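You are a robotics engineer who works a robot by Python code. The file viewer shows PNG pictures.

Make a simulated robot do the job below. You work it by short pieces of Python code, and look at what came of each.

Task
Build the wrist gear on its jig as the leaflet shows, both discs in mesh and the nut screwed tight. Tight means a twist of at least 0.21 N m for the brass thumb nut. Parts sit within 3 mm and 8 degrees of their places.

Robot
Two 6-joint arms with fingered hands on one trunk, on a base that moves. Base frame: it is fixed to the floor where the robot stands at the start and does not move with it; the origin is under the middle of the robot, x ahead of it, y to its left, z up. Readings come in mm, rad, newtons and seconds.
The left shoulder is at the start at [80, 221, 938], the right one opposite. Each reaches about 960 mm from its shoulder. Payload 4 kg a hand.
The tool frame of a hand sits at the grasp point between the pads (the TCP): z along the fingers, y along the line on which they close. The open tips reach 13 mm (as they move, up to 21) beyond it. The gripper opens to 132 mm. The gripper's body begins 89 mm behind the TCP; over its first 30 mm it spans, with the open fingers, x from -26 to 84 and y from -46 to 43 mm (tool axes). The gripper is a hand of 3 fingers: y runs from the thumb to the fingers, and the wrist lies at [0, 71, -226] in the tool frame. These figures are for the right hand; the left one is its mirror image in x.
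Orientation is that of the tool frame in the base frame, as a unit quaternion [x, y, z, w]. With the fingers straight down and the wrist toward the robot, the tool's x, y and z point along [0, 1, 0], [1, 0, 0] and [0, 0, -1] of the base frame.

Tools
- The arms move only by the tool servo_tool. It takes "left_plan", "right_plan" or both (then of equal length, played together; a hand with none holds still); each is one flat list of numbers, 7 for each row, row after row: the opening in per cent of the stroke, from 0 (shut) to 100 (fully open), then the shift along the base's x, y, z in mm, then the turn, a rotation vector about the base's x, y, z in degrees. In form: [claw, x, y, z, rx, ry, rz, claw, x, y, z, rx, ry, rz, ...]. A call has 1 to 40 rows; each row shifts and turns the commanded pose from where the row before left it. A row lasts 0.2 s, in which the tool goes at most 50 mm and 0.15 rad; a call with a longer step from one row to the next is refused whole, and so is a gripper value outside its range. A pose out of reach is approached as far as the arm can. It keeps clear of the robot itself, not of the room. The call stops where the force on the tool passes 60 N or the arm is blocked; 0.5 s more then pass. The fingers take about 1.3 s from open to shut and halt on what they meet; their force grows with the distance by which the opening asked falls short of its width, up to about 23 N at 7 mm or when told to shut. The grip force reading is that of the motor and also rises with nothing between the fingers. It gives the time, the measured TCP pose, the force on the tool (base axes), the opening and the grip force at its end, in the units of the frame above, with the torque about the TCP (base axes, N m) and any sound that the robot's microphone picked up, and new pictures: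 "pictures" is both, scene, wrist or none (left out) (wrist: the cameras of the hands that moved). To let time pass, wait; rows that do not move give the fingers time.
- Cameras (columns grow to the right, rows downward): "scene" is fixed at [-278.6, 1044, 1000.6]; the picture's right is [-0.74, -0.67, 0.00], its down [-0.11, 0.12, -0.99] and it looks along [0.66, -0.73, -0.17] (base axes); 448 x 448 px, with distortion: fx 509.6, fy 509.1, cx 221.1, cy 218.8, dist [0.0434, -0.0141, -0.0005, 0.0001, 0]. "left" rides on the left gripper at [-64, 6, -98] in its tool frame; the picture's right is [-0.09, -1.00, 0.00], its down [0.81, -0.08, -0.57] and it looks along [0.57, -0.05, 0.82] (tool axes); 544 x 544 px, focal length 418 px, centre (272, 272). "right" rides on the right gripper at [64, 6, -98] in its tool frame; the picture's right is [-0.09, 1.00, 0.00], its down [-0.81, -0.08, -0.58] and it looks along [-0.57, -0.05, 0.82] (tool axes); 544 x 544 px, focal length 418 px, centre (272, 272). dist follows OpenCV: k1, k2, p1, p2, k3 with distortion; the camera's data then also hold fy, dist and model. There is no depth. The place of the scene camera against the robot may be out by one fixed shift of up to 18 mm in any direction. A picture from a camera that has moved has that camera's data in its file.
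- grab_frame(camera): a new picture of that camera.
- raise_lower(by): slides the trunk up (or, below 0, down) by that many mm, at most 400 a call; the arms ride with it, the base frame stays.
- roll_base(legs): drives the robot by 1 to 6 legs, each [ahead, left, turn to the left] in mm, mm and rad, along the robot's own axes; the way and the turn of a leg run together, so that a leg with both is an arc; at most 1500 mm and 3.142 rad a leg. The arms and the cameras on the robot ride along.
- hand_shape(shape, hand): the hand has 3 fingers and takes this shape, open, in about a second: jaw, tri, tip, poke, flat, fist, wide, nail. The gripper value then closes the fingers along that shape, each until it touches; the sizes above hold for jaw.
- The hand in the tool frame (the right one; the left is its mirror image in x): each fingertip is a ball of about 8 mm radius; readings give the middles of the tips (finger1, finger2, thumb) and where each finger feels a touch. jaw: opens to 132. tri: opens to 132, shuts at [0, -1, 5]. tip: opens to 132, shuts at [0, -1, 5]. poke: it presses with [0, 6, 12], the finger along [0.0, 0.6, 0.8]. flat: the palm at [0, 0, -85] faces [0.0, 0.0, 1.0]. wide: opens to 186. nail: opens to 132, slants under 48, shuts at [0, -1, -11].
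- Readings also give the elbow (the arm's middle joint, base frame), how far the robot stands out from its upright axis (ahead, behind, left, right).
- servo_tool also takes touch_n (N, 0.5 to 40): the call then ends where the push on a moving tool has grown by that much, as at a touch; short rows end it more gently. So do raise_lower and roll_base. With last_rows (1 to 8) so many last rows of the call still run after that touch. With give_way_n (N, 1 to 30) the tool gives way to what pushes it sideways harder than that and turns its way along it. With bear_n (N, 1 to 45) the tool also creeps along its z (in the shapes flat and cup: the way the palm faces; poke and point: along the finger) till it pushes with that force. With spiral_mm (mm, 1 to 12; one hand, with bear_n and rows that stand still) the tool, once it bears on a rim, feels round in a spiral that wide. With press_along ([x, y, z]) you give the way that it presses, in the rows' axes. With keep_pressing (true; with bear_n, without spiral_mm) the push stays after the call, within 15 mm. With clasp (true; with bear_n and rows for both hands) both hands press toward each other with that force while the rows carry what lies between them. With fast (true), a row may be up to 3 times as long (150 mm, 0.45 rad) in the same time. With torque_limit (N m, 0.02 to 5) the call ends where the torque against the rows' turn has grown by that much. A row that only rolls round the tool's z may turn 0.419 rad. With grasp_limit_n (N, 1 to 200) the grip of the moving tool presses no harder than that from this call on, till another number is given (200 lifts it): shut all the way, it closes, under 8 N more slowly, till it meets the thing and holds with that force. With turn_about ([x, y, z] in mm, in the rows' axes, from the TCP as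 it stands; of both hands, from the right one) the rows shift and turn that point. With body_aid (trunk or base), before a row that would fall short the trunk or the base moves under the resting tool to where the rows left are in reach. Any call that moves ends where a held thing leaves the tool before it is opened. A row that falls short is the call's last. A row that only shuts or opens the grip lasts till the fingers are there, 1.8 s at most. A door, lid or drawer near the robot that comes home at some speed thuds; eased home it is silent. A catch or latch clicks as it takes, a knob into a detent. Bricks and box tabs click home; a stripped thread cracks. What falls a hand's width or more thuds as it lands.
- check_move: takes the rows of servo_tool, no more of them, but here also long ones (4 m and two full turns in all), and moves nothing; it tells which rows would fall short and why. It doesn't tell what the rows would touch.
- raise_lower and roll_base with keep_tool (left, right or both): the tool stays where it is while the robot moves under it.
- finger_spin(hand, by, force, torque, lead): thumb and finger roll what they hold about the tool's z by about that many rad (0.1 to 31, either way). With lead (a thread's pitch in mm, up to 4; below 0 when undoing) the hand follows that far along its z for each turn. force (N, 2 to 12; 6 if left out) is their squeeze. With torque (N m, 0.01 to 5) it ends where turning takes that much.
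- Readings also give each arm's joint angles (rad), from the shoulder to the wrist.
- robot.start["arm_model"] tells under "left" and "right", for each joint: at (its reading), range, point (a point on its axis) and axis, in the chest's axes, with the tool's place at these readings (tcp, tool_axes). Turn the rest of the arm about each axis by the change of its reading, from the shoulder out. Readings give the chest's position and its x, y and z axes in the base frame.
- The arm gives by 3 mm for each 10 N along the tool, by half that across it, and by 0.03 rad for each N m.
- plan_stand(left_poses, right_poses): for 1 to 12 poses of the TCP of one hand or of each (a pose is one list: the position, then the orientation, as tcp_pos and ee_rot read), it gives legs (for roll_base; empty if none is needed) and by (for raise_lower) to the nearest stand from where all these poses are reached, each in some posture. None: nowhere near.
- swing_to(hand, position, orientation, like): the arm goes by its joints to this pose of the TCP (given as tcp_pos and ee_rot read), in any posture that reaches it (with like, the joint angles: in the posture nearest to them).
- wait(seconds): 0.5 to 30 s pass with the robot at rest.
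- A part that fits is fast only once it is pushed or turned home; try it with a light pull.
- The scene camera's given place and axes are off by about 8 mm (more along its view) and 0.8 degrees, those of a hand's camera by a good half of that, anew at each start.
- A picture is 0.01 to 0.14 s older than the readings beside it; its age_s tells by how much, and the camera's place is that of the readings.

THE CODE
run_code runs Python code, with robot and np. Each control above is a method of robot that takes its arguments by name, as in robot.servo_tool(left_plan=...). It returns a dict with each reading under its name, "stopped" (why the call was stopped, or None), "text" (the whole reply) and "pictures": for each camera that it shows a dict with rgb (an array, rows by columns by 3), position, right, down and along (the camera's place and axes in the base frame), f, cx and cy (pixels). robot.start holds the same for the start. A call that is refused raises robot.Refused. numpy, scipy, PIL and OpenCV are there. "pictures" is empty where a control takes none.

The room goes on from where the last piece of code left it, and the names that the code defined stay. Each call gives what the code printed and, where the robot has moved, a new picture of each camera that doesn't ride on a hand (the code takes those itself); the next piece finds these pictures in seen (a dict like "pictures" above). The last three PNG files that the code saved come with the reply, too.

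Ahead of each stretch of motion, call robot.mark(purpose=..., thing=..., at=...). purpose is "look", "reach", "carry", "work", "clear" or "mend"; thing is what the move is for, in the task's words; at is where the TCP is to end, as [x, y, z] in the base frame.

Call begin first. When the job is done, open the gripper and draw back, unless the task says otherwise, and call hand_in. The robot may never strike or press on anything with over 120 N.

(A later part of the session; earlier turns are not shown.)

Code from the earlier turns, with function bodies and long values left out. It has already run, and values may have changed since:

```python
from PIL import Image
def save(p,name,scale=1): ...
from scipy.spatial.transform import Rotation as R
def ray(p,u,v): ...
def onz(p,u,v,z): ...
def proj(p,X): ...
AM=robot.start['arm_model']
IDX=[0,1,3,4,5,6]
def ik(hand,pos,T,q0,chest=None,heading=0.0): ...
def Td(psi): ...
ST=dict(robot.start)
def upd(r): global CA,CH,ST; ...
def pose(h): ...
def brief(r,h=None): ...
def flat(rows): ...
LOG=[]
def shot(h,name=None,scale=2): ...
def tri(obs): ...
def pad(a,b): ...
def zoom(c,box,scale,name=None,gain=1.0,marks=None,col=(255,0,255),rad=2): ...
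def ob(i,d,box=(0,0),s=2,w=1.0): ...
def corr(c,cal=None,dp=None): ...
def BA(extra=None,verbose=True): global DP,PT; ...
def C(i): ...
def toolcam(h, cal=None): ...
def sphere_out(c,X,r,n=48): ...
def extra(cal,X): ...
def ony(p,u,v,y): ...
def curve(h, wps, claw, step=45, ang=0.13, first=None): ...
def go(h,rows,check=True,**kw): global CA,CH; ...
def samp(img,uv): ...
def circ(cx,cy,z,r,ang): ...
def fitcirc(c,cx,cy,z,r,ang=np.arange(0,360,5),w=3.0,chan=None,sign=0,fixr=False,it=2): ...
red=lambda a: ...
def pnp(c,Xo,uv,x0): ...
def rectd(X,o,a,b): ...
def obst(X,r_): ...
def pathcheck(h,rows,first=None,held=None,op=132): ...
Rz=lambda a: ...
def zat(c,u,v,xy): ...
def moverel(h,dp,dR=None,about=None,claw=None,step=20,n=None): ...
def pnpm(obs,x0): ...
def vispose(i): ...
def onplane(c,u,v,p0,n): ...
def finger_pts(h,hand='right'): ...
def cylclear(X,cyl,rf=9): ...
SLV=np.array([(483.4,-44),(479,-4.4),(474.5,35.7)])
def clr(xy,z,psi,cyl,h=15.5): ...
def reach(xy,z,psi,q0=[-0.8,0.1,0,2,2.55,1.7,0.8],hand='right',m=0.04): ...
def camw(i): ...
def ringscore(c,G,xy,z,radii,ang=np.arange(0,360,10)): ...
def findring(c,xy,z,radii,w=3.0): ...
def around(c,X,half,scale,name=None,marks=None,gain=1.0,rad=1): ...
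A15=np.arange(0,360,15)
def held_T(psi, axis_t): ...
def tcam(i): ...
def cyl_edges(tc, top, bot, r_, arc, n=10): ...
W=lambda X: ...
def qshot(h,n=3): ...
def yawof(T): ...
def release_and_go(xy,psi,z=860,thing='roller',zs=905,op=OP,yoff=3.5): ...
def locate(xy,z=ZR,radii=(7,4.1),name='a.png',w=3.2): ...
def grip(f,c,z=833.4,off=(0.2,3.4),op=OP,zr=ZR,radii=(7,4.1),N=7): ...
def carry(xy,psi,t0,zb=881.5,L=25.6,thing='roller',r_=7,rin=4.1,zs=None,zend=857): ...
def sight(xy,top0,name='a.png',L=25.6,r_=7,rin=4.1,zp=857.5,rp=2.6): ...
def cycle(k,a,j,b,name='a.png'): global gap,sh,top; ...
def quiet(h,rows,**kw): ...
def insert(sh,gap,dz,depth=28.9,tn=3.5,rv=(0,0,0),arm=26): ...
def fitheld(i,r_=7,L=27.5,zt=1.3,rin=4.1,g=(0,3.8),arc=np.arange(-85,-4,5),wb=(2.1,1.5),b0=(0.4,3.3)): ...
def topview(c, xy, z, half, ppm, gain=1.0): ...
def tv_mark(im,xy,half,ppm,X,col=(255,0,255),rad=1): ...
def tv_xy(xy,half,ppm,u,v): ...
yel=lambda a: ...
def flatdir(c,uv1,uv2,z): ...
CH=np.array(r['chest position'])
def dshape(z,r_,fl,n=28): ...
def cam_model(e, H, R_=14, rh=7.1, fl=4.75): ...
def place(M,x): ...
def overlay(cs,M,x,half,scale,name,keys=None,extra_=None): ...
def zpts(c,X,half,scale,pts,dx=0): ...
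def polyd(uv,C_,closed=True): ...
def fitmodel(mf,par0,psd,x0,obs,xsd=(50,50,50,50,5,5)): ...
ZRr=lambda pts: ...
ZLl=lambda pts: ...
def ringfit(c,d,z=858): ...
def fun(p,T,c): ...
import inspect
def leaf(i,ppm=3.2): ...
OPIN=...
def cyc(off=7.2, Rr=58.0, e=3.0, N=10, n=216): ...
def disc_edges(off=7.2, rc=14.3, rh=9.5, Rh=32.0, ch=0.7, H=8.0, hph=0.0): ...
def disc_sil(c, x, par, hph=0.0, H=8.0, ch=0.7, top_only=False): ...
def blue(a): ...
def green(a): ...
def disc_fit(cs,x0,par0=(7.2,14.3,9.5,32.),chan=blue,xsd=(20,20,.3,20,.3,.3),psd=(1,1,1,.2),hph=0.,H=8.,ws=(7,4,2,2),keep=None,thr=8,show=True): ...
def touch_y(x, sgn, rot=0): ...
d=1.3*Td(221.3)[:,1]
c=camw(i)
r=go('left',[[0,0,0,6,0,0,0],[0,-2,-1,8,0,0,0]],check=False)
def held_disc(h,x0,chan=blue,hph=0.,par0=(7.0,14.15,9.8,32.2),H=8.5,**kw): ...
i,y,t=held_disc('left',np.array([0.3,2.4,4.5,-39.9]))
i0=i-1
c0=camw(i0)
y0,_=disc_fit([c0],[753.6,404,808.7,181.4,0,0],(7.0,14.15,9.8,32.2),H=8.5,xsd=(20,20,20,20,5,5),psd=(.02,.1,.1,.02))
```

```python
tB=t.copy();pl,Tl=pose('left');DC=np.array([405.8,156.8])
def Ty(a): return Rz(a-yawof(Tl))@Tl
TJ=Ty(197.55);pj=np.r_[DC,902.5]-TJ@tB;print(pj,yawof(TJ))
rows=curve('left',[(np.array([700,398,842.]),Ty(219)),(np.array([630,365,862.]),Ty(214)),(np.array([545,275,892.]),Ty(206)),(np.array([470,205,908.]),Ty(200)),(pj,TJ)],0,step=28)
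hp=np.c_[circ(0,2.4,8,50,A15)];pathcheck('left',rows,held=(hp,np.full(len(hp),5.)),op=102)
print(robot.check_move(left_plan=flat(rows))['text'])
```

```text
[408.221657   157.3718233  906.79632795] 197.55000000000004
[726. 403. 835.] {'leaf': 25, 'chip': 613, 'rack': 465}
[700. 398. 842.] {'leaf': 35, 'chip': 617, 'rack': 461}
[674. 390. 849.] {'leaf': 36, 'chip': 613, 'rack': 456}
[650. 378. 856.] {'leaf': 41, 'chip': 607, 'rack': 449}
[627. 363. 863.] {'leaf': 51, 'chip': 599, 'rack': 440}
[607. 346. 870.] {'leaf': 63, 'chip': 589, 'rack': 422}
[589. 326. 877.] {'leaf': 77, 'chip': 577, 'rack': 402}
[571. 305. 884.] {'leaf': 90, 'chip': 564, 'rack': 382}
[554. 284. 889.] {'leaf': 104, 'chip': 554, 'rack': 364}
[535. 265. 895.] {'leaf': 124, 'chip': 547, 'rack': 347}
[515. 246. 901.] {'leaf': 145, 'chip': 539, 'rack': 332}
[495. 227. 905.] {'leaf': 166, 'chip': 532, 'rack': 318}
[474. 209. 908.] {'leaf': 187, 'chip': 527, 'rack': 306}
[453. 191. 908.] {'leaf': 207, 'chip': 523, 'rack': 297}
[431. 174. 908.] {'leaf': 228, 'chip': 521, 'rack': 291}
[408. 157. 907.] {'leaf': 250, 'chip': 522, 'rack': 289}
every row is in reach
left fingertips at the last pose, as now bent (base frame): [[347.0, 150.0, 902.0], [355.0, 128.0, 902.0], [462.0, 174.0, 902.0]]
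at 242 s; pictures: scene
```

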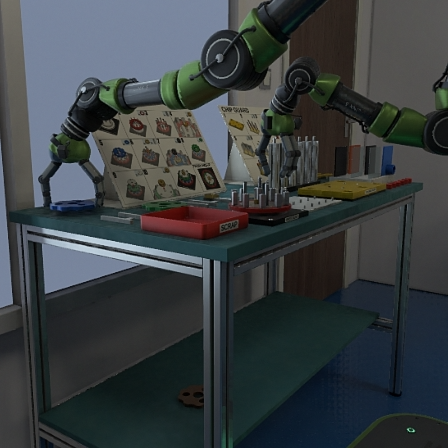

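```python
r=go('left',rows,check=False)
print(r.get('left_touch'))
i,y,t=held_disc('left',np.r_[tB,-39.7]);iR=qshot('right')
save(LOG[i],'l.png',2);zoom(LOG[iR],(280,300,544,544),4,'r.png')
```

```text
t 244.8 stopped stopped in row 14 (left hand): the held thing left the tool; the commanded pose is now the measured one
  left pos [490.9 223.2 906.2] yaw 201.8 z [-0.003 -0.001 -1.   ] F [0.2, 0.6, -0.4] M [-0.04, 0.03, 0.01] open 59.2 gf 0.0 q [-0.07 -0.    0.    2.15 -0.28 -1.51 -2.77]
   ['stopped in row 14 (left hand): the held thing left the tool; the commanded pose is now the measured one']
None
pose [ 4.8884e+02  2.2186e+02  9.0434e+02  1.6326e+02  7.5600e+00 -3.7000e-01] sd [0.79 0.71 3.15 1.73 3.77 4.93] 
par [ 7.   14.15  9.79 32.2   8.5 ] n [9] med px 0.05
in tool [0.69 3.25 2.17] yaw off -38.50 normal [0.131 0.006 0.991] in tool [ 0.043 -0.123 -0.992]
at 247 s; pictures: scene, l.png, r.png
```

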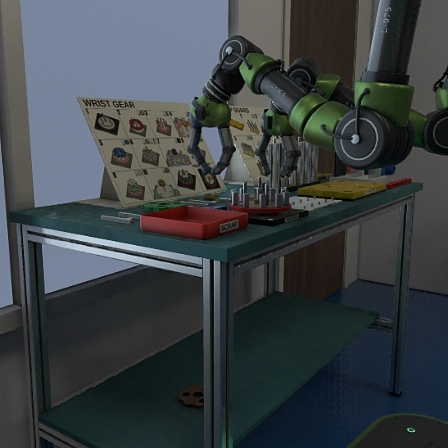

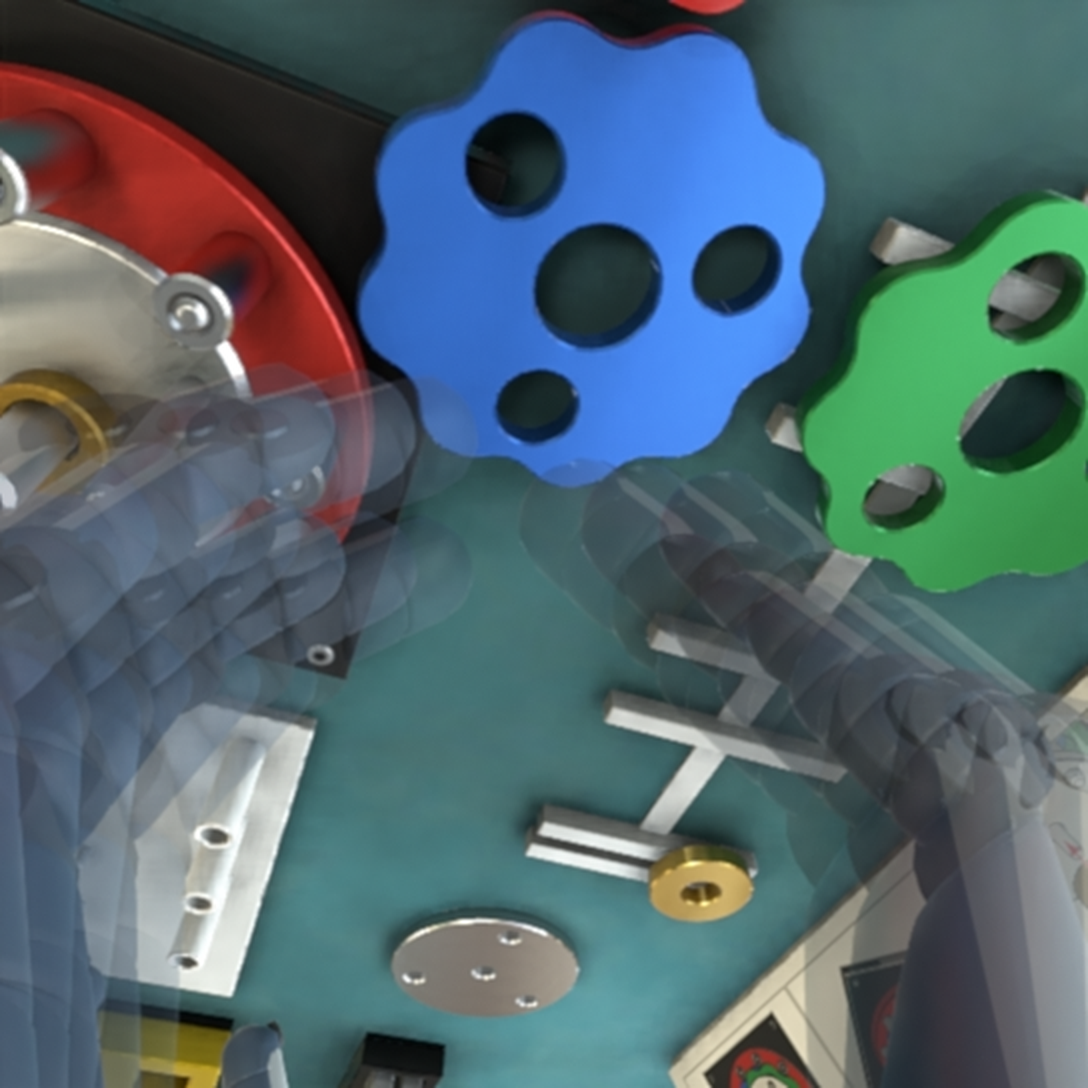

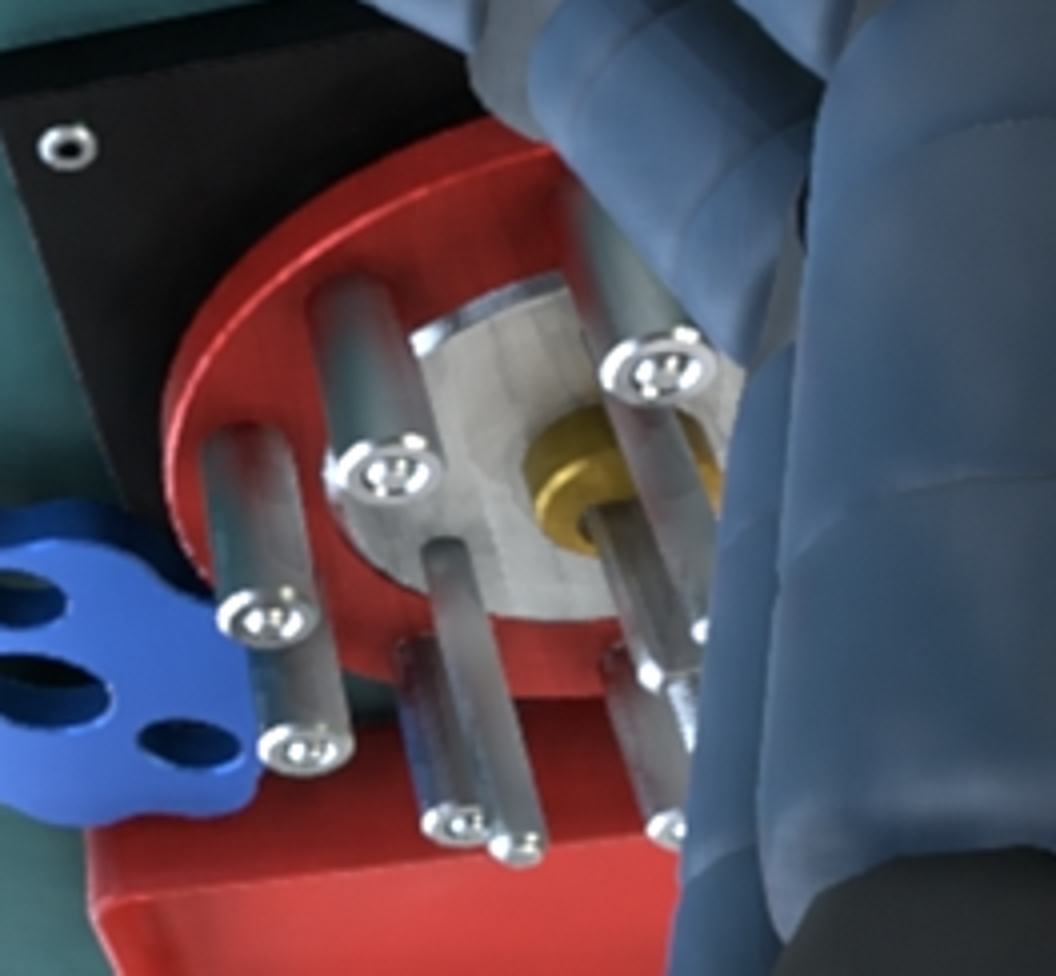

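```python
print(r['text'])
i=qshot('left');c=camw(i);iR=qshot('right');cR=camw(iR);save(c,'l.png',2)
print(onz(c,299,143,814))
x0=np.r_[onz(c,299,143,815),165,0,0]
for k in range(2):
    y,obs=disc_fit([c],x0,(7.0,14.1,9.75,32.2),H=8.5,xsd=(20,20,20,20,15,15),psd=(.02,.1,.1,.02),ws=(14,10,6,3,2));x0=y[:6]
yB=y;print(R.from_euler('zyx',y[3:6],degrees=True).apply([0,0,1.]))
P_,_,_=disc_sil(c,y[:6],y[6:10],0,y[10]);zoom(c,(160,0,440,260),4,'a.png',1.2,proj(c,P_),rad=1)
P_,_,_=disc_sil(cR,y[:6],y[6:10],0,y[10]);zoom(cR,(80,380,400,544),4,'b.png',1.2,proj(cR,P_),rad=1)
```

```text
time: 244.8
left_tcp_pos: [490.9, 223.2, 906.2]
left_ee_rot: [0.828, -0.561, -0.001, 0.001]
left_contact_force: [0.2, 0.6, -0.4]
left_ft_torque: [-0.04, 0.03, 0.01]
left_opening: 59.2
left_grasp_force: 0.0
left_shape: jaw
left_fingertips: [[-11.6, 41.4, 5.5], [13.0, 40.2, 5.3], [0.2, -36.5, 4.3]]
left_joint angles: [-0.07, -0.002, 0.0, 2.154, -0.283, -1.508, -2.772]
left_elbow: [117.7, 216.4, 977.4]
right_tcp_pos: [482.8, -6.8, 885.4]
right_ee_rot: [-0.69, 0.724, -0.001, 0.0]
right_contact_force: [0.0, 0.4, 0.3]
right_ft_torque: [-0.03, 0.01, -0.02]
right_opening: 39.4
right_grasp_force: 0.1
right_shape: tri
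right_fingertips: [[12.3, 28.1, 5.5], [-11.8, 28.5, 4.3], [-0.3, -28.9, 3.7]]
right_joint angles: [-0.585, 0.099, 0.0, 1.967, 2.747, 1.477, 0.55]
right_elbow: [142.7, -178.5, 984.6]
left joints allow a turn about the tool's z of: [0.175, -1.047]
trunk travel left (down, up): [-604.0, 236.0]
robot x, y, heading: [0.4, 0.2, 0.001]
stands out: [562.0, 290.0, 307.0, 319.0]
chest position: [3.9, 1.8, 1350.8]
chest axes: [[1.0, 0.0, -0.0023], [0.0, 1.0, -0.0006], [0.0023, 0.0006, 1.0]]
stopped in row 14 (left hand): the held thing left the tool; the commanded pose is now the measured one
[503.42411404 233.98934717 814.        ]
pose [503.32 233.75 817.42 151.52   8.99  -0.95] sd [0.06 0.06 0.21 0.07 0.18 0.19] 
par [ 7.   13.82  9.5  32.1   8.5 ] n [286] med px 0.37
pose [503.3  233.74 817.28 151.54   8.84  -0.92] sd [0.06 0.06 0.22 0.07 0.18 0.19] 
par [ 6.99 13.83  9.44 32.19  8.5 ] n [284] med px 0.39
[0.15361485 0.01578452 0.98800472]
at 247 s; pictures: l.png, a.png, b.png
```

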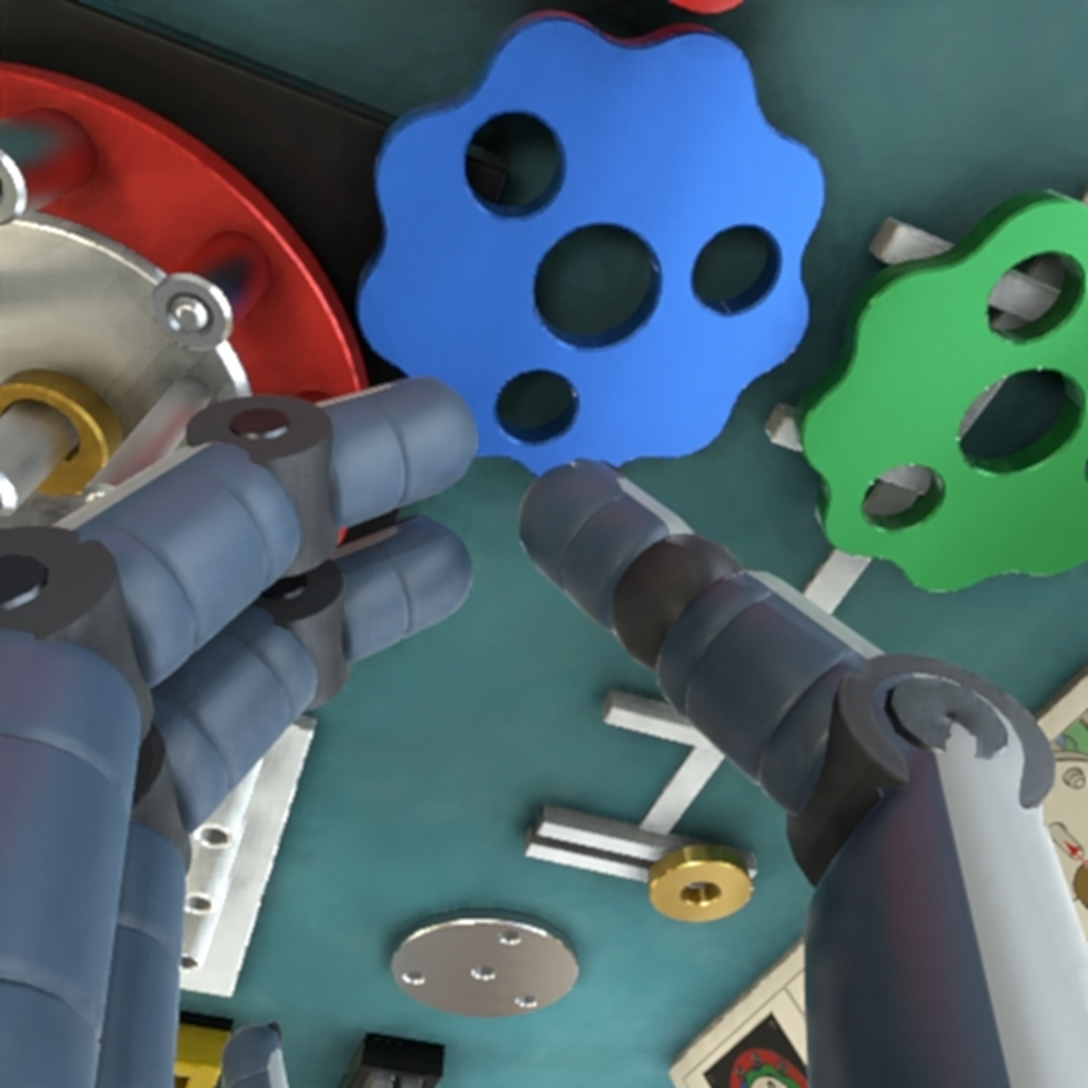

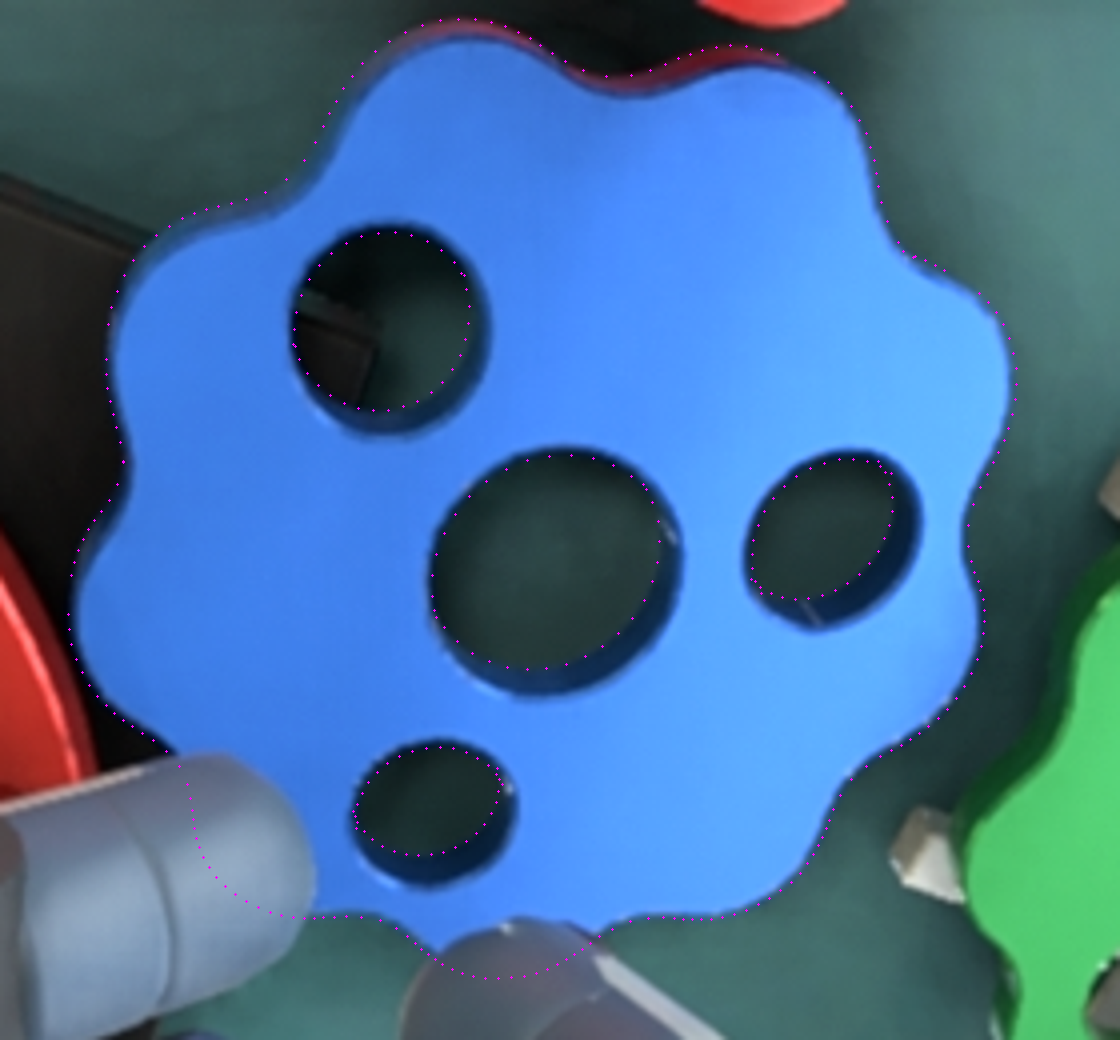

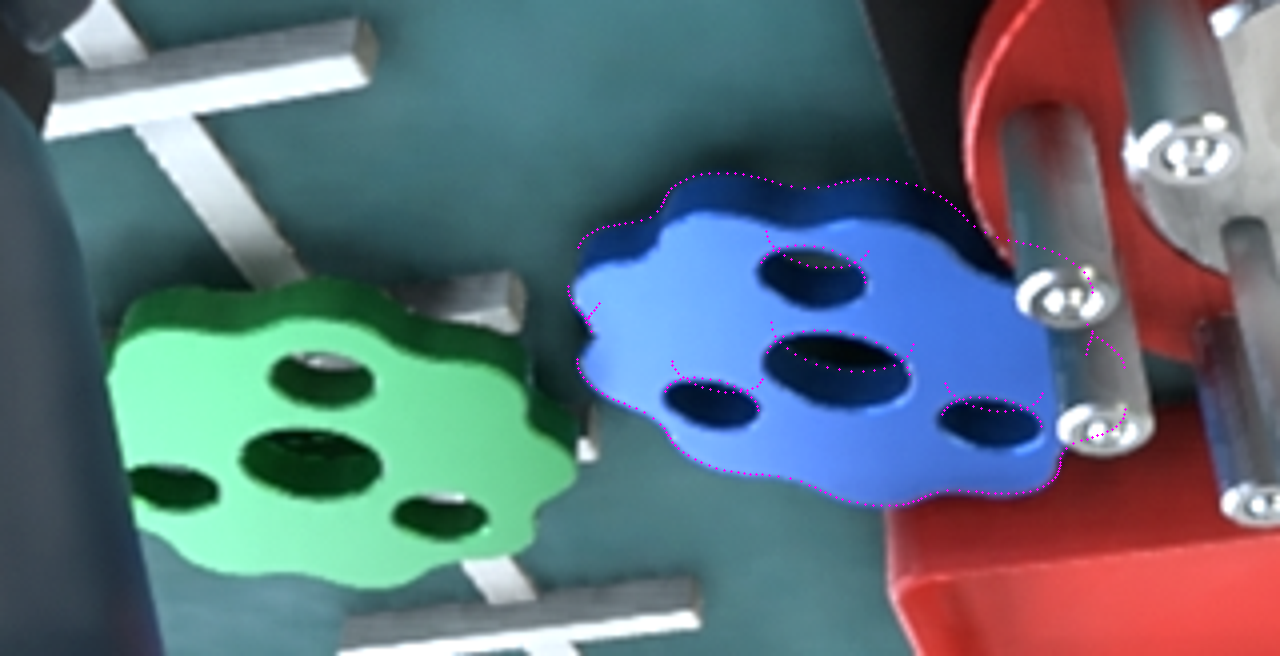

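```python
s2=shot('scene')
A=zoom(LOG[90],(90,175,330,255),5,gain=1.6);B=zoom(s2,(90,175,330,255),5,gain=1.6)
Image.fromarray(np.concatenate([A,B],0)).save('a.png')
A=zoom(LOG[94],(80,400,460,544),3.4);B=zoom(LOG[iR],(80,400,460,544),3.4)
Image.fromarray(np.concatenate([A,B],0)).save('b.png')
ims=[topview(camw(91),(470,290),z,70,4) for z in (826,)]+[topview(camw(iR),(470,290),z,70,4) for z in (826,)]
Image.fromarray(np.concatenate(ims,1)).save('c.png')
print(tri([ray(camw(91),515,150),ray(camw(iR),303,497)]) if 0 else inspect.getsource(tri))
```

```text
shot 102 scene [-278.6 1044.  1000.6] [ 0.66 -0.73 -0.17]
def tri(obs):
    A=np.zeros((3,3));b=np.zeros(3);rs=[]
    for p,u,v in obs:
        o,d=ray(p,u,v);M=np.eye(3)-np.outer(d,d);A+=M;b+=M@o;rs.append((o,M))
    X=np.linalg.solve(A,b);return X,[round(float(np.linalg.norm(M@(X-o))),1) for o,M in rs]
at 247 s; pictures: a.png, b.png, c.png
```

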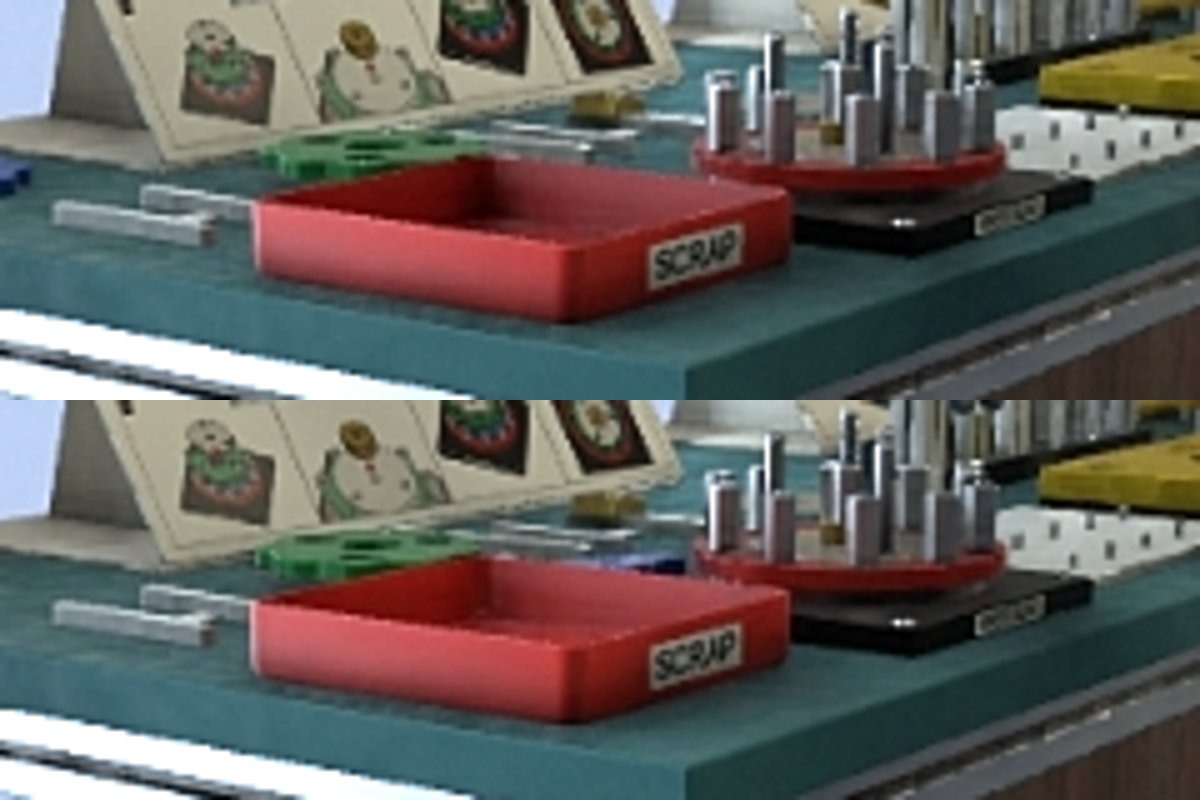

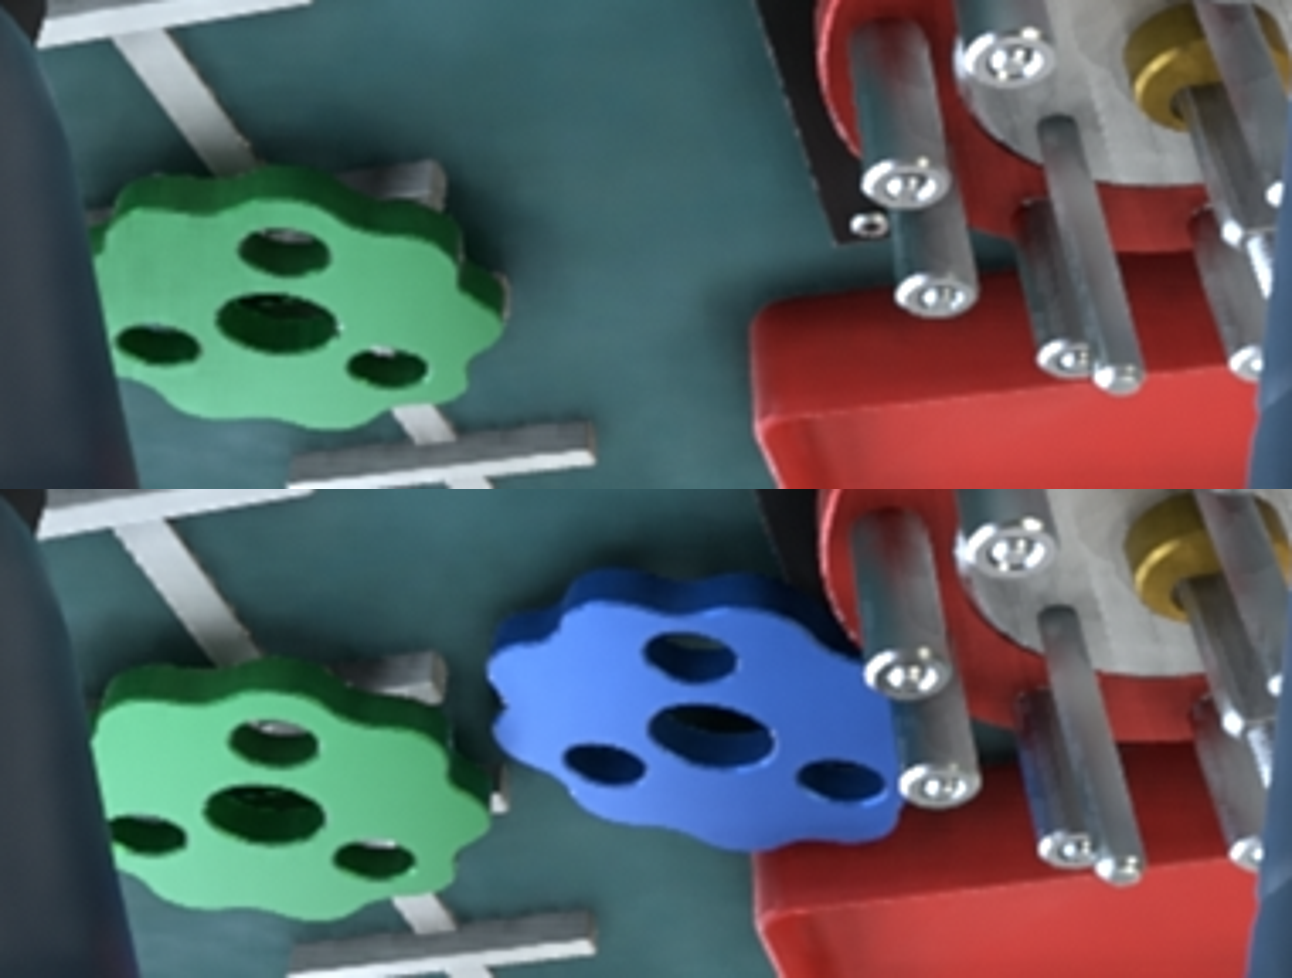

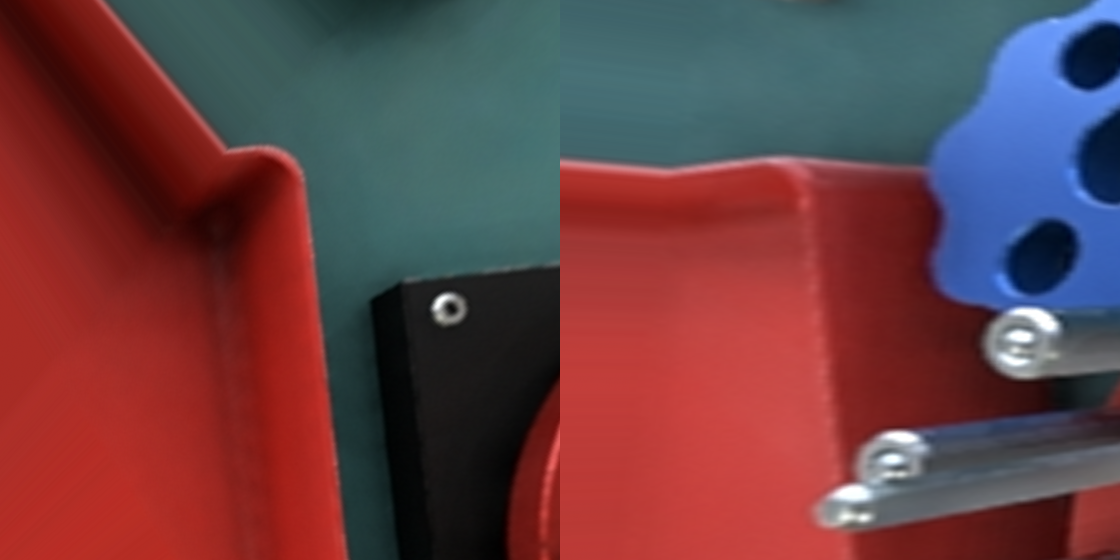

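```python
RB=R.from_euler('zyx',yB[3:6],degrees=True).as_matrix();CB=yB[:3].copy();nB=RB[:,2]
xy,nn=cyc(7.4,n=1440)
def seat(az,axis_az,dx):
    pass
# disc frame: hole at azimuth 0 is world 151.5; world 71.5 -> -80 ; world 271.5 -> 120
u=lambda a:np.array([np.cos(np.radians(a)),np.sin(np.radians(a))])
def slide(p0,d):
    s=np.arange(0,40,.05);D=np.array([np.hypot(*(xy-(p0+d*k)).T).min() for k in s]);j=np.argmax(D<8);q=p0+d*s[j];c_=xy[np.hypot(*(xy-q).T).argmin()];return q,(c_-q)/8
for ax in (108,110,112,114):
    yv=u(ax);xv=np.array([-yv[1],yv[0]]);th=u(-80)*55.6
    off=th@xv;q=[slide(yv*80+xv*(off+k),-yv) for k in(12,-12)]+[slide(-yv*80+xv*off,yv)]
    print(ax,'off %.1f'%off,[(round(float(a@yv),1),round(float(np.degrees(np.arctan2(n@xv,abs(n@yv)))))) for a,n in q])
rgL=np.array(AM['left']['range']);print(IDX)
q0=np.array(ST['left_joint angles'])
def Tgrip(ax):
    yv=RB@np.r_[u(ax),0];z=-nB;return np.stack([np.cross(yv,z),yv,z],1)
TG=Tgrip(110);print(yawof(TG))
for nm,p,T in [('grip',[513,231,816],TG),('above',[513,231,900],Td(262))]+[('jig%d %d'%(a,z),[415,157,z],Td(a)) for a in (250,268) for z in (865,905)]:
    q,e=ik('left',np.array(p,float),T,q0,heading=0);print(nm,q.round(2),round(e,2))
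```

```text
108 off 7.7 [(55.5, 3), (61.1, -3), (-55.1, -8)]
110 off 9.7 [(56.2, -4), (60.5, -12), (-54.8, -10)]
112 off 11.6 [(56.4, -14), (59.3, -21), (-54.4, -12)]
114 off 13.5 [(56.0, -21), (57.5, -28), (-53.9, -14)]
[0, 1, 3, 4, 5, 6]
261.6320085162528
grip [-0.13  0.22  0.    1.6  -0.7  -1.87 -1.85] 0.0
above [-0.14  0.19  0.    1.89 -0.77 -1.96 -1.92] 0.0
jig250 865 [-0.4  -0.07  0.    2.09 -0.76 -1.95 -1.84] 0.0
jig250 905 [-0.4  -0.04  0.    2.18 -0.79 -2.01 -1.93] 5.34
jig268 865 [-0.37 -0.08  0.    2.08 -0.75 -2.01 -1.6 ] 24.3
jig268 905 [-0.36 -0.08  0.    2.18 -0.78 -2.01 -1.68] 40.24
at 247 s; pictures: none, as the robot has not moved
```

```python
for dz in (80,120,160,200):
    ch=CH+[0,0,dz];print('dz',dz)
    for nm,p,T in [('grip',[513,231,816],TG),('above',[513,231,905],Td(262))]+[('jig%d %d'%(a,z),[415,157,z],Td(a)) for a in (268,) for z in (865,910)]:
        q,e=ik('left',np.array(p,float),T,q0,ch,heading=0);print('  ',nm,q.round(2),round(e,2))
    for nm,s,z,a in [('slv',SLV[0],836,150),('slv',SLV[2],836,170),('P1',OPIN['P1'],870,126),('P1',OPIN['P1'],920,126),('P2',OPIN['P2'],870,200),('P3',OPIN['P3'],870,186),('spc',(653,47),812,150),('blk',(704,-259),812,135),('nut',(733,-355),805,120)]:
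        q,e=ik('right',np.r_[s,z],Td(a),[-0.8,0.1,0,2,2.55,1.7,0.8],ch,heading=0);print('     R',nm,z,a,q.round(2),round(e,2))
```

```text
dz 80
   grip [-0.13  0.21  0.    1.38 -0.67 -1.69 -1.7 ] 0.0
   above [-0.14  0.14  0.    1.74 -0.72 -1.8  -1.77] 0.0
   jig268 865 [-0.39 -0.06  0.    1.85 -0.71 -1.96 -1.44] 0.0
   jig268 910 [-0.38 -0.07  0.    1.97 -0.74 -2.01 -1.53] 10.2
     R slv 836 150 [-0.55  0.05  0.    1.64  2.52  1.36  1.11] 0.0
     R slv 836 170 [-0.69  0.1   0.    1.58  2.6   1.23  0.93] 0.0
     R P1 870 126 [-0.98  0.48  0.    1.14  2.47  1.83  1.81] 0.0
     R P1 920 126 [-0.98  0.48  0.    1.29  2.44  1.94  1.71] 0.0
     R P2 870 200 [-1.02  0.14  0.    1.63  2.71  1.22  0.7 ] 0.0
     R P3 870 186 [-0.92  0.12  0.    1.65  2.63  1.29  0.84] 0.0
     R spc 812 150 [-0.53  0.73  0.    0.53  2.42  1.01  1.38] 0.0
     R blk 812 135 [-0.02  0.61  0.    0.75  2.53  0.93  1.07] 0.0
     R nut 805 120 [0.12 0.89 0.   0.21 2.33 0.77 1.43] 13.52
dz 120
   grip [-0.13  0.23  0.    1.23 -0.66 -1.59 -1.62] 0.0
   above [-0.14  0.12  0.    1.64 -0.71 -1.72 -1.69] 0.0
   jig268 865 [-0.39 -0.06  0.    1.73 -0.68 -1.87 -1.36] 0.0
   jig268 910 [-0.39 -0.06  0.    1.86 -0.71 -1.97 -1.45] 0.0
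     R slv 836 150 [-0.55  0.06  0.    1.52  2.51  1.26  1.18] 0.0
     R slv 836 170 [-0.69  0.11  0.    1.45  2.57  1.13  1.  ] 0.0
     R P1 870 126 [-0.98  0.5   0.    1.    2.48  1.73  1.89] 0.0
     R P1 920 126 [-0.98  0.48  0.    1.18  2.46  1.86  1.79] 0.0
     R P2 870 200 [-1.02  0.14  0.    1.52  2.68  1.12  0.76] 0.0
     R P3 870 186 [-0.92  0.12  0.    1.54  2.61  1.19  0.9 ] 0.0
     R spc 812 150 [-0.53  0.83  0.    0.21  2.29  0.82  1.59] 10.36
     R blk 812 135 [-0.02  0.74  0.    0.38  2.39  0.75  1.27] 0.0
     R nut 805 120 [0.13 0.83 0.   0.21 2.26 0.68 1.53] 31.49
dz 160
   grip [-0.13  0.27  0.    1.06 -0.67 -1.48 -1.54] 0.0
   above [-0.14  0.12  0.    1.53 -0.7  -1.63 -1.62] 0.0
   jig268 865 [-0.39 -0.06  0.    1.61 -0.66 -1.78 -1.28] 0.0
   jig268 910 [-0.39 -0.06  0.    1.75 -0.69 -1.89 -1.37] 0.0
     R slv 836 150 [-0.55  0.07  0.    1.38  2.48  1.17  1.26] 0.0
     R slv 836 170 [-0.69  0.13  0.    1.31  2.53  1.03  1.08] 0.0
     R P1 870 126 [-0.98  0.54  0.    0.81  2.49  1.61  1.98] 0.0
     R P1 920 126 [-0.98  0.49  0.    1.04  2.48  1.76  1.87] 0.0
     R P2 870 200 [-1.02  0.15  0.    1.39  2.65  1.01  0.82] 0.0
     R P3 870 186 [-0.92  0.13  0.    1.41  2.58  1.09  0.97] 0.0
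     R spc 812 150 [-0.52  0.78  0.    0.21  2.22  0.73  1.68] 29.81
     R blk 812 135 [-0.01  0.77  0.    0.21  2.23  0.6   1.47] 17.94
     R nut 805 120 [0.13 0.78 0.   0.21 2.18 0.6  1.63] 51.71
dz 200
   grip [-0.13  0.33  0.    0.84 -0.68 -1.36 -1.44] 0.0
   above [-0.14  0.13  0.    1.4  -0.7  -1.54 -1.54] 0.0
   jig268 865 [-0.39 -0.04  0.    1.47 -0.65 -1.69 -1.21] 0.0
   jig268 910 [-0.39 -0.06  0.    1.63 -0.67 -1.79 -1.29] 0.0
     R slv 836 150 [-0.55  0.11  0.    1.21  2.44  1.07  1.35] 0.0
     R slv 836 170 [-0.69  0.17  0.    1.14  2.48  0.92  1.17] 0.0
     R P1 870 126 [-0.98  0.65  0.    0.49  2.49  1.45  2.11] 0.0
     R P1 920 126 [-0.98  0.52  0.    0.86  2.49  1.65  1.96] 0.0
     R P2 870 200 [-1.02  0.17  0.    1.24  2.61  0.9   0.89] 0.0
     R P3 870 186 [-0.92  0.15  0.    1.26  2.54  0.98  1.05] 0.0
     R spc 812 150 [-0.52  0.73  0.    0.21  2.15  0.65  1.78] 51.52
     R blk 812 135 [-0.01  0.71  0.    0.21  2.12  0.52  1.6 ] 40.34
     R nut 805 120 [0.14 0.73 0.   0.21 2.08 0.54 1.74] 74.13
at 247 s; pictures: none, as the robot has not moved
```

```python
ax=110;yv=u(ax);xv=np.array([-yv[1],yv[0]]);TG=Tgrip(ax)
PG=CB+RB@np.r_[xv*9.7+yv*1.6,0];print(PG,[(PG+TG@np.array(t)).round(1) for t in ([-12,67.5,5],[12,67.5,5],[0,-69,4.4])])
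robot.mark(purpose='mend',thing='blue disc',at=[float(x) for x in PG])
r=upd(robot.raise_lower(by=130,keep_tool='left'));CH=np.array(r['chest position']);CA=np.array(r['chest axes']).T;brief(r,'left');brief(r,'right');print(CH)
pl,Tl=pose('left');sl=lambda f:R.from_rotvec(f*R.from_matrix(TG@Tl.T).as_rotvec()).as_matrix()@Tl
rowsL=curve('left',[(np.array([503,228,902.]),sl(0.45)),(np.array([518,231,884.]),sl(0.85)),(PG+nB*46,TG)],91,step=20)
pr,Tr=pose('right');T1=Td(165);p1=np.r_[SLV[0]+[8,-30],pr[2]-40]
rowsR=curve('right',[(p1,T1)],30,step=10)
a,b=pad(rowsL,rowsR);print(len(rowsL),len(rowsR))
t=robot.check_move(left_plan=flat(a),right_plan=flat(b))['text'];print(t)
```

```text
[512.55011189 230.70307952 815.8927812 ] [array([490.2, 165.7, 815.3]), array([513.7, 162.1, 811.8]), array([521.9, 298.8, 808.9])]
t 249.3 stopped None
  left pos [492.5 224.5 905.8] yaw 201.8 z [ 0. -0. -1.] F [-0.2, -0.5, 0.2] M [-0.02, 0.0, -0.03] open 0.0 gf 10.1 q [-0.06 -0.1   0.    1.86 -0.31 -1.13 -2.66]
t 249.3 stopped None
  right pos [ 484.3   -5.8 1014.9] yaw 177.2 z [ 0.001 -0.001 -1.   ] F [-0.3, -0.9, -0.2] M [0.01, 0.01, 0.0] open 39.4 gf 0.1 q [-0.58  0.1   0.    1.97  2.75  1.48  0.55]
[3.4000e+00 6.0000e-01 1.4808e+03]
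9 8
every row is in reach
left fingertips at the last pose, as now bent (base frame): [[506.0, 229.0, 859.0], [530.0, 225.0, 855.0], [519.0, 234.0, 859.0]]
right fingertips at the last pose, as now bent (base frame): [[459.0, -78.0, 971.0], [465.0, -55.0, 971.0], [517.0, -81.0, 972.0]]
at 249 s; pictures: scene
```

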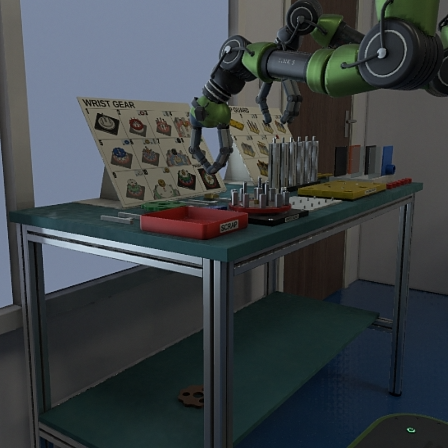

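```python
r=upd(robot.servo_tool(left_plan=flat(a),right_plan=flat(b)));brief(r,'left');brief(r,'right');print(r['left_fingertips'])
i=qshot('left');c=camw(i)
y,obs=disc_fit([c],yB[:6],(7.0,13.9,9.55,32.2),H=8.5,xsd=(20,20,20,20,15,15),psd=(.02,.1,.1,.02))
print('in tool',(c['Tm'].T@(y[:3]-c['p'])).round(1),'normal in tool',(c['Tm'].T@R.from_euler('zyx',y[3:6],degrees=True).apply([0,0,1.])).round(3), 'wanted',(TG.T@(CB-PG)).round(1))
tips=np.array(r['left_fingertips']);mk=[]
for t in tips:
    for a_ in np.radians(np.arange(0,360,20)): mk.append(c['p']+c['Tm']@(t+[8*np.cos(a_),8*np.sin(a_),46]))
zoom(c,(0,0,544,544),2,'l.png',1.0,proj(c,np.array(mk)),rad=2);iR=qshot('right');save(LOG[iR],'r.png',2)
```

```text
t 252.5 stopped None
  left pos [519.1 232.  859.8] yaw 261.8 z [-0.155 -0.017 -0.988] F [-0.1, -0.3, 0.2] M [0.01, -0.02, -0.01] open 120.2 gf 0.1 q [-0.12  0.23  0.    1.34 -0.66 -1.67 -1.69]
t 252.5 stopped None
  right pos [487.9 -74.4 976.1] yaw 165.0 z [-0.006  0.001 -1.   ] F [0.0, -0.7, 0.4] M [0.02, -0.02, 0.03] open 39.4 gf 0.0 q [-0.45  0.02  0.    1.94  2.7   1.42  0.66]
[[-11.8, 68.5, 5.2], [12.1, 68.1, 6.1], [-0.5, -69.1, 3.9]]
pose [ 5.0408e+02  2.3562e+02  8.1585e+02  1.5158e+02  8.6200e+00 -7.1000e-01] sd [0.04 0.04 0.11 0.06 0.14 0.13] 
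par [ 7.   13.88  9.53 32.21  8.5 ] n [315] med px 0.33
in tool [-8.7 -2.4 45.7] normal in tool [-0.005  0.006 -1.   ] wanted [-9.7 -1.6 -0. ]
at 253 s; pictures: scene, l.png, r.png
```

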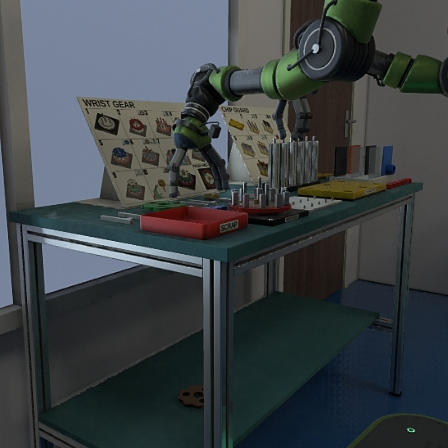

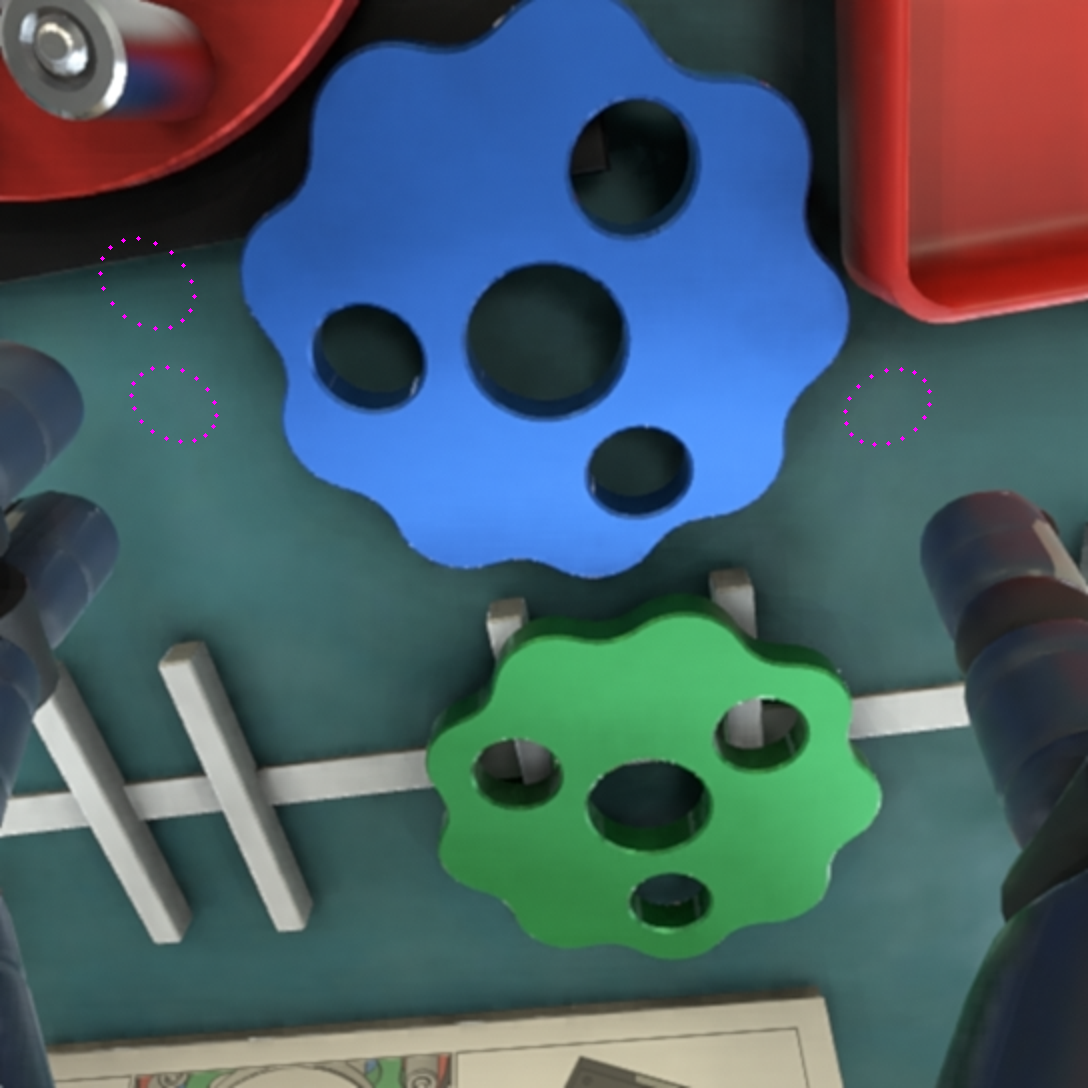

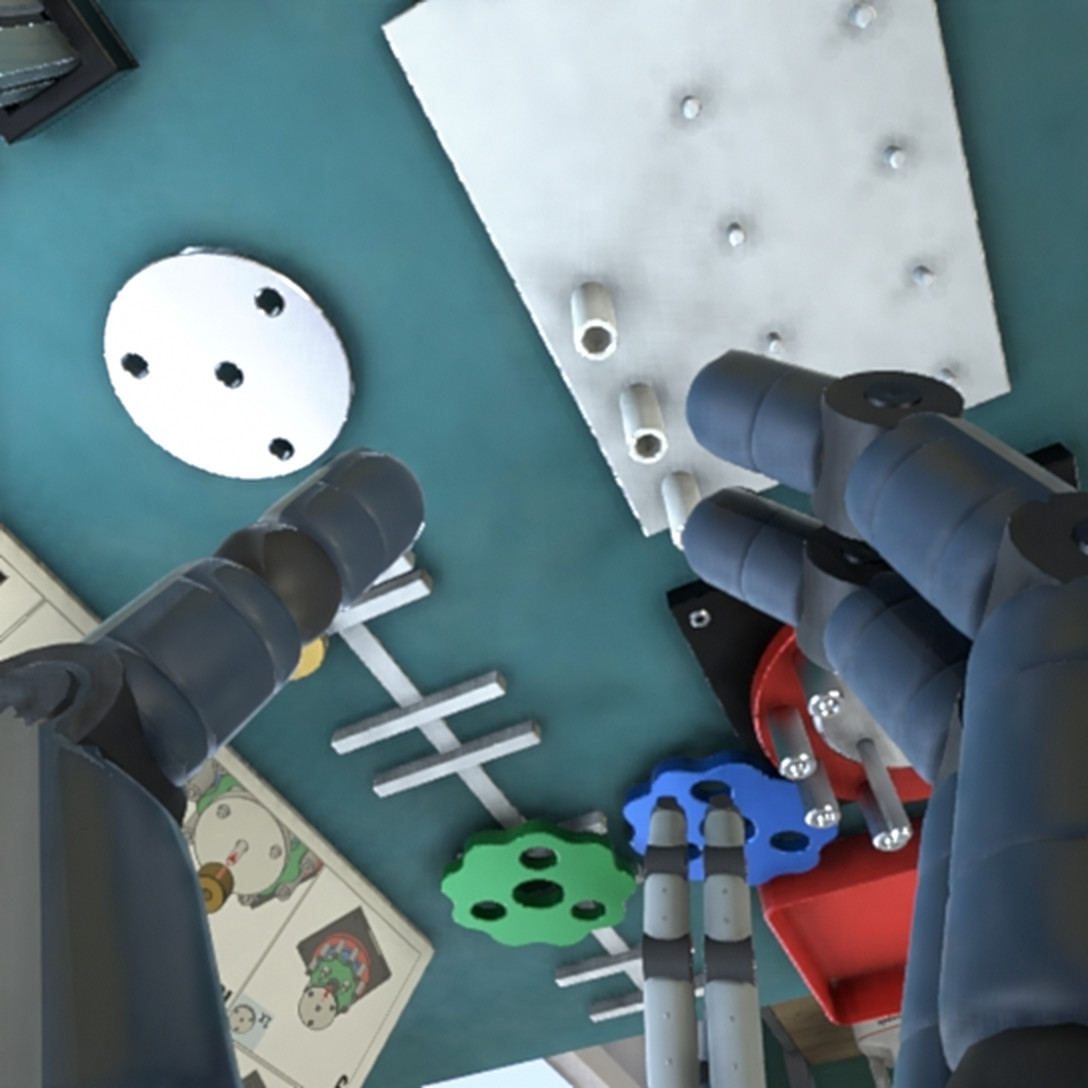

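```python
t=c['Tm'].T@(y[:3]-c['p']);d=c['Tm']@(t-[-10.6,-1.8,0]);zt=c['Tm'][:,2]
d1=d-zt*12
r=go('left',[[91,*(d1/2),0,0,0]]*2,check=False)
r=go('left',[[91,*(zt*3),0,0,0]]*4,check=False,touch_n=3.5)
print(r['left_fingertips'],r.get('left_touch'))
i=qshot('left');c=camw(i)
y,obs=disc_fit([c],y[:6],(7.0,13.9,9.55,32.2),H=8.5,xsd=(20,20,20,20,15,15),psd=(.02,.1,.1,.02))
print('in tool',(c['Tm'].T@(y[:3]-c['p'])).round(1),'normal in tool',(c['Tm'].T@R.from_euler('zyx',y[3:6],degrees=True).apply([0,0,1.])).round(3))
save(c,'l.png',2)
```

```text
t 253.4 stopped None
  left pos [517.2 231.6 827.3] yaw 261.8 z [-0.157 -0.018 -0.987] F [0.7, -0.1, -0.3] M [0.0, 0.01, 0.01] open 120.2 gf 0.1 q [-0.12  0.24  0.    1.24 -0.66 -1.6  -1.63]
t 254.7 stopped None
  left pos [513.9 230.5 815.5] yaw 261.9 z [-0.155 -0.019 -0.988] F [0.3, 1.0, 1.1] M [0.03, -0.01, -0.02] open 120.2 gf 0.0 q [-0.12  0.24  0.    1.19 -0.66 -1.56 -1.6 ]
   ['left_touch: [-, -, [2.1, -70.9, 12.0]]']
[[-11.8, 68.5, 5.2], [12.1, 68.1, 6.1], [-0.5, -69.1, 3.9]] [None, None, [2.1, -70.9, 12.0]]
pose [ 5.0434e+02  2.3518e+02  8.1698e+02  1.5160e+02  8.4800e+00 -7.5000e-01] sd [0.03 0.03 0.06 0.05 0.08 0.07] 
par [ 7.   13.95  9.59 32.19  8.5 ] n [308] med px 0.40
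in tool [-10.8  -2.3  -0.1] normal in tool [-0.007  0.007 -1.   ]
at 255 s; pictures: scene, l.png
```

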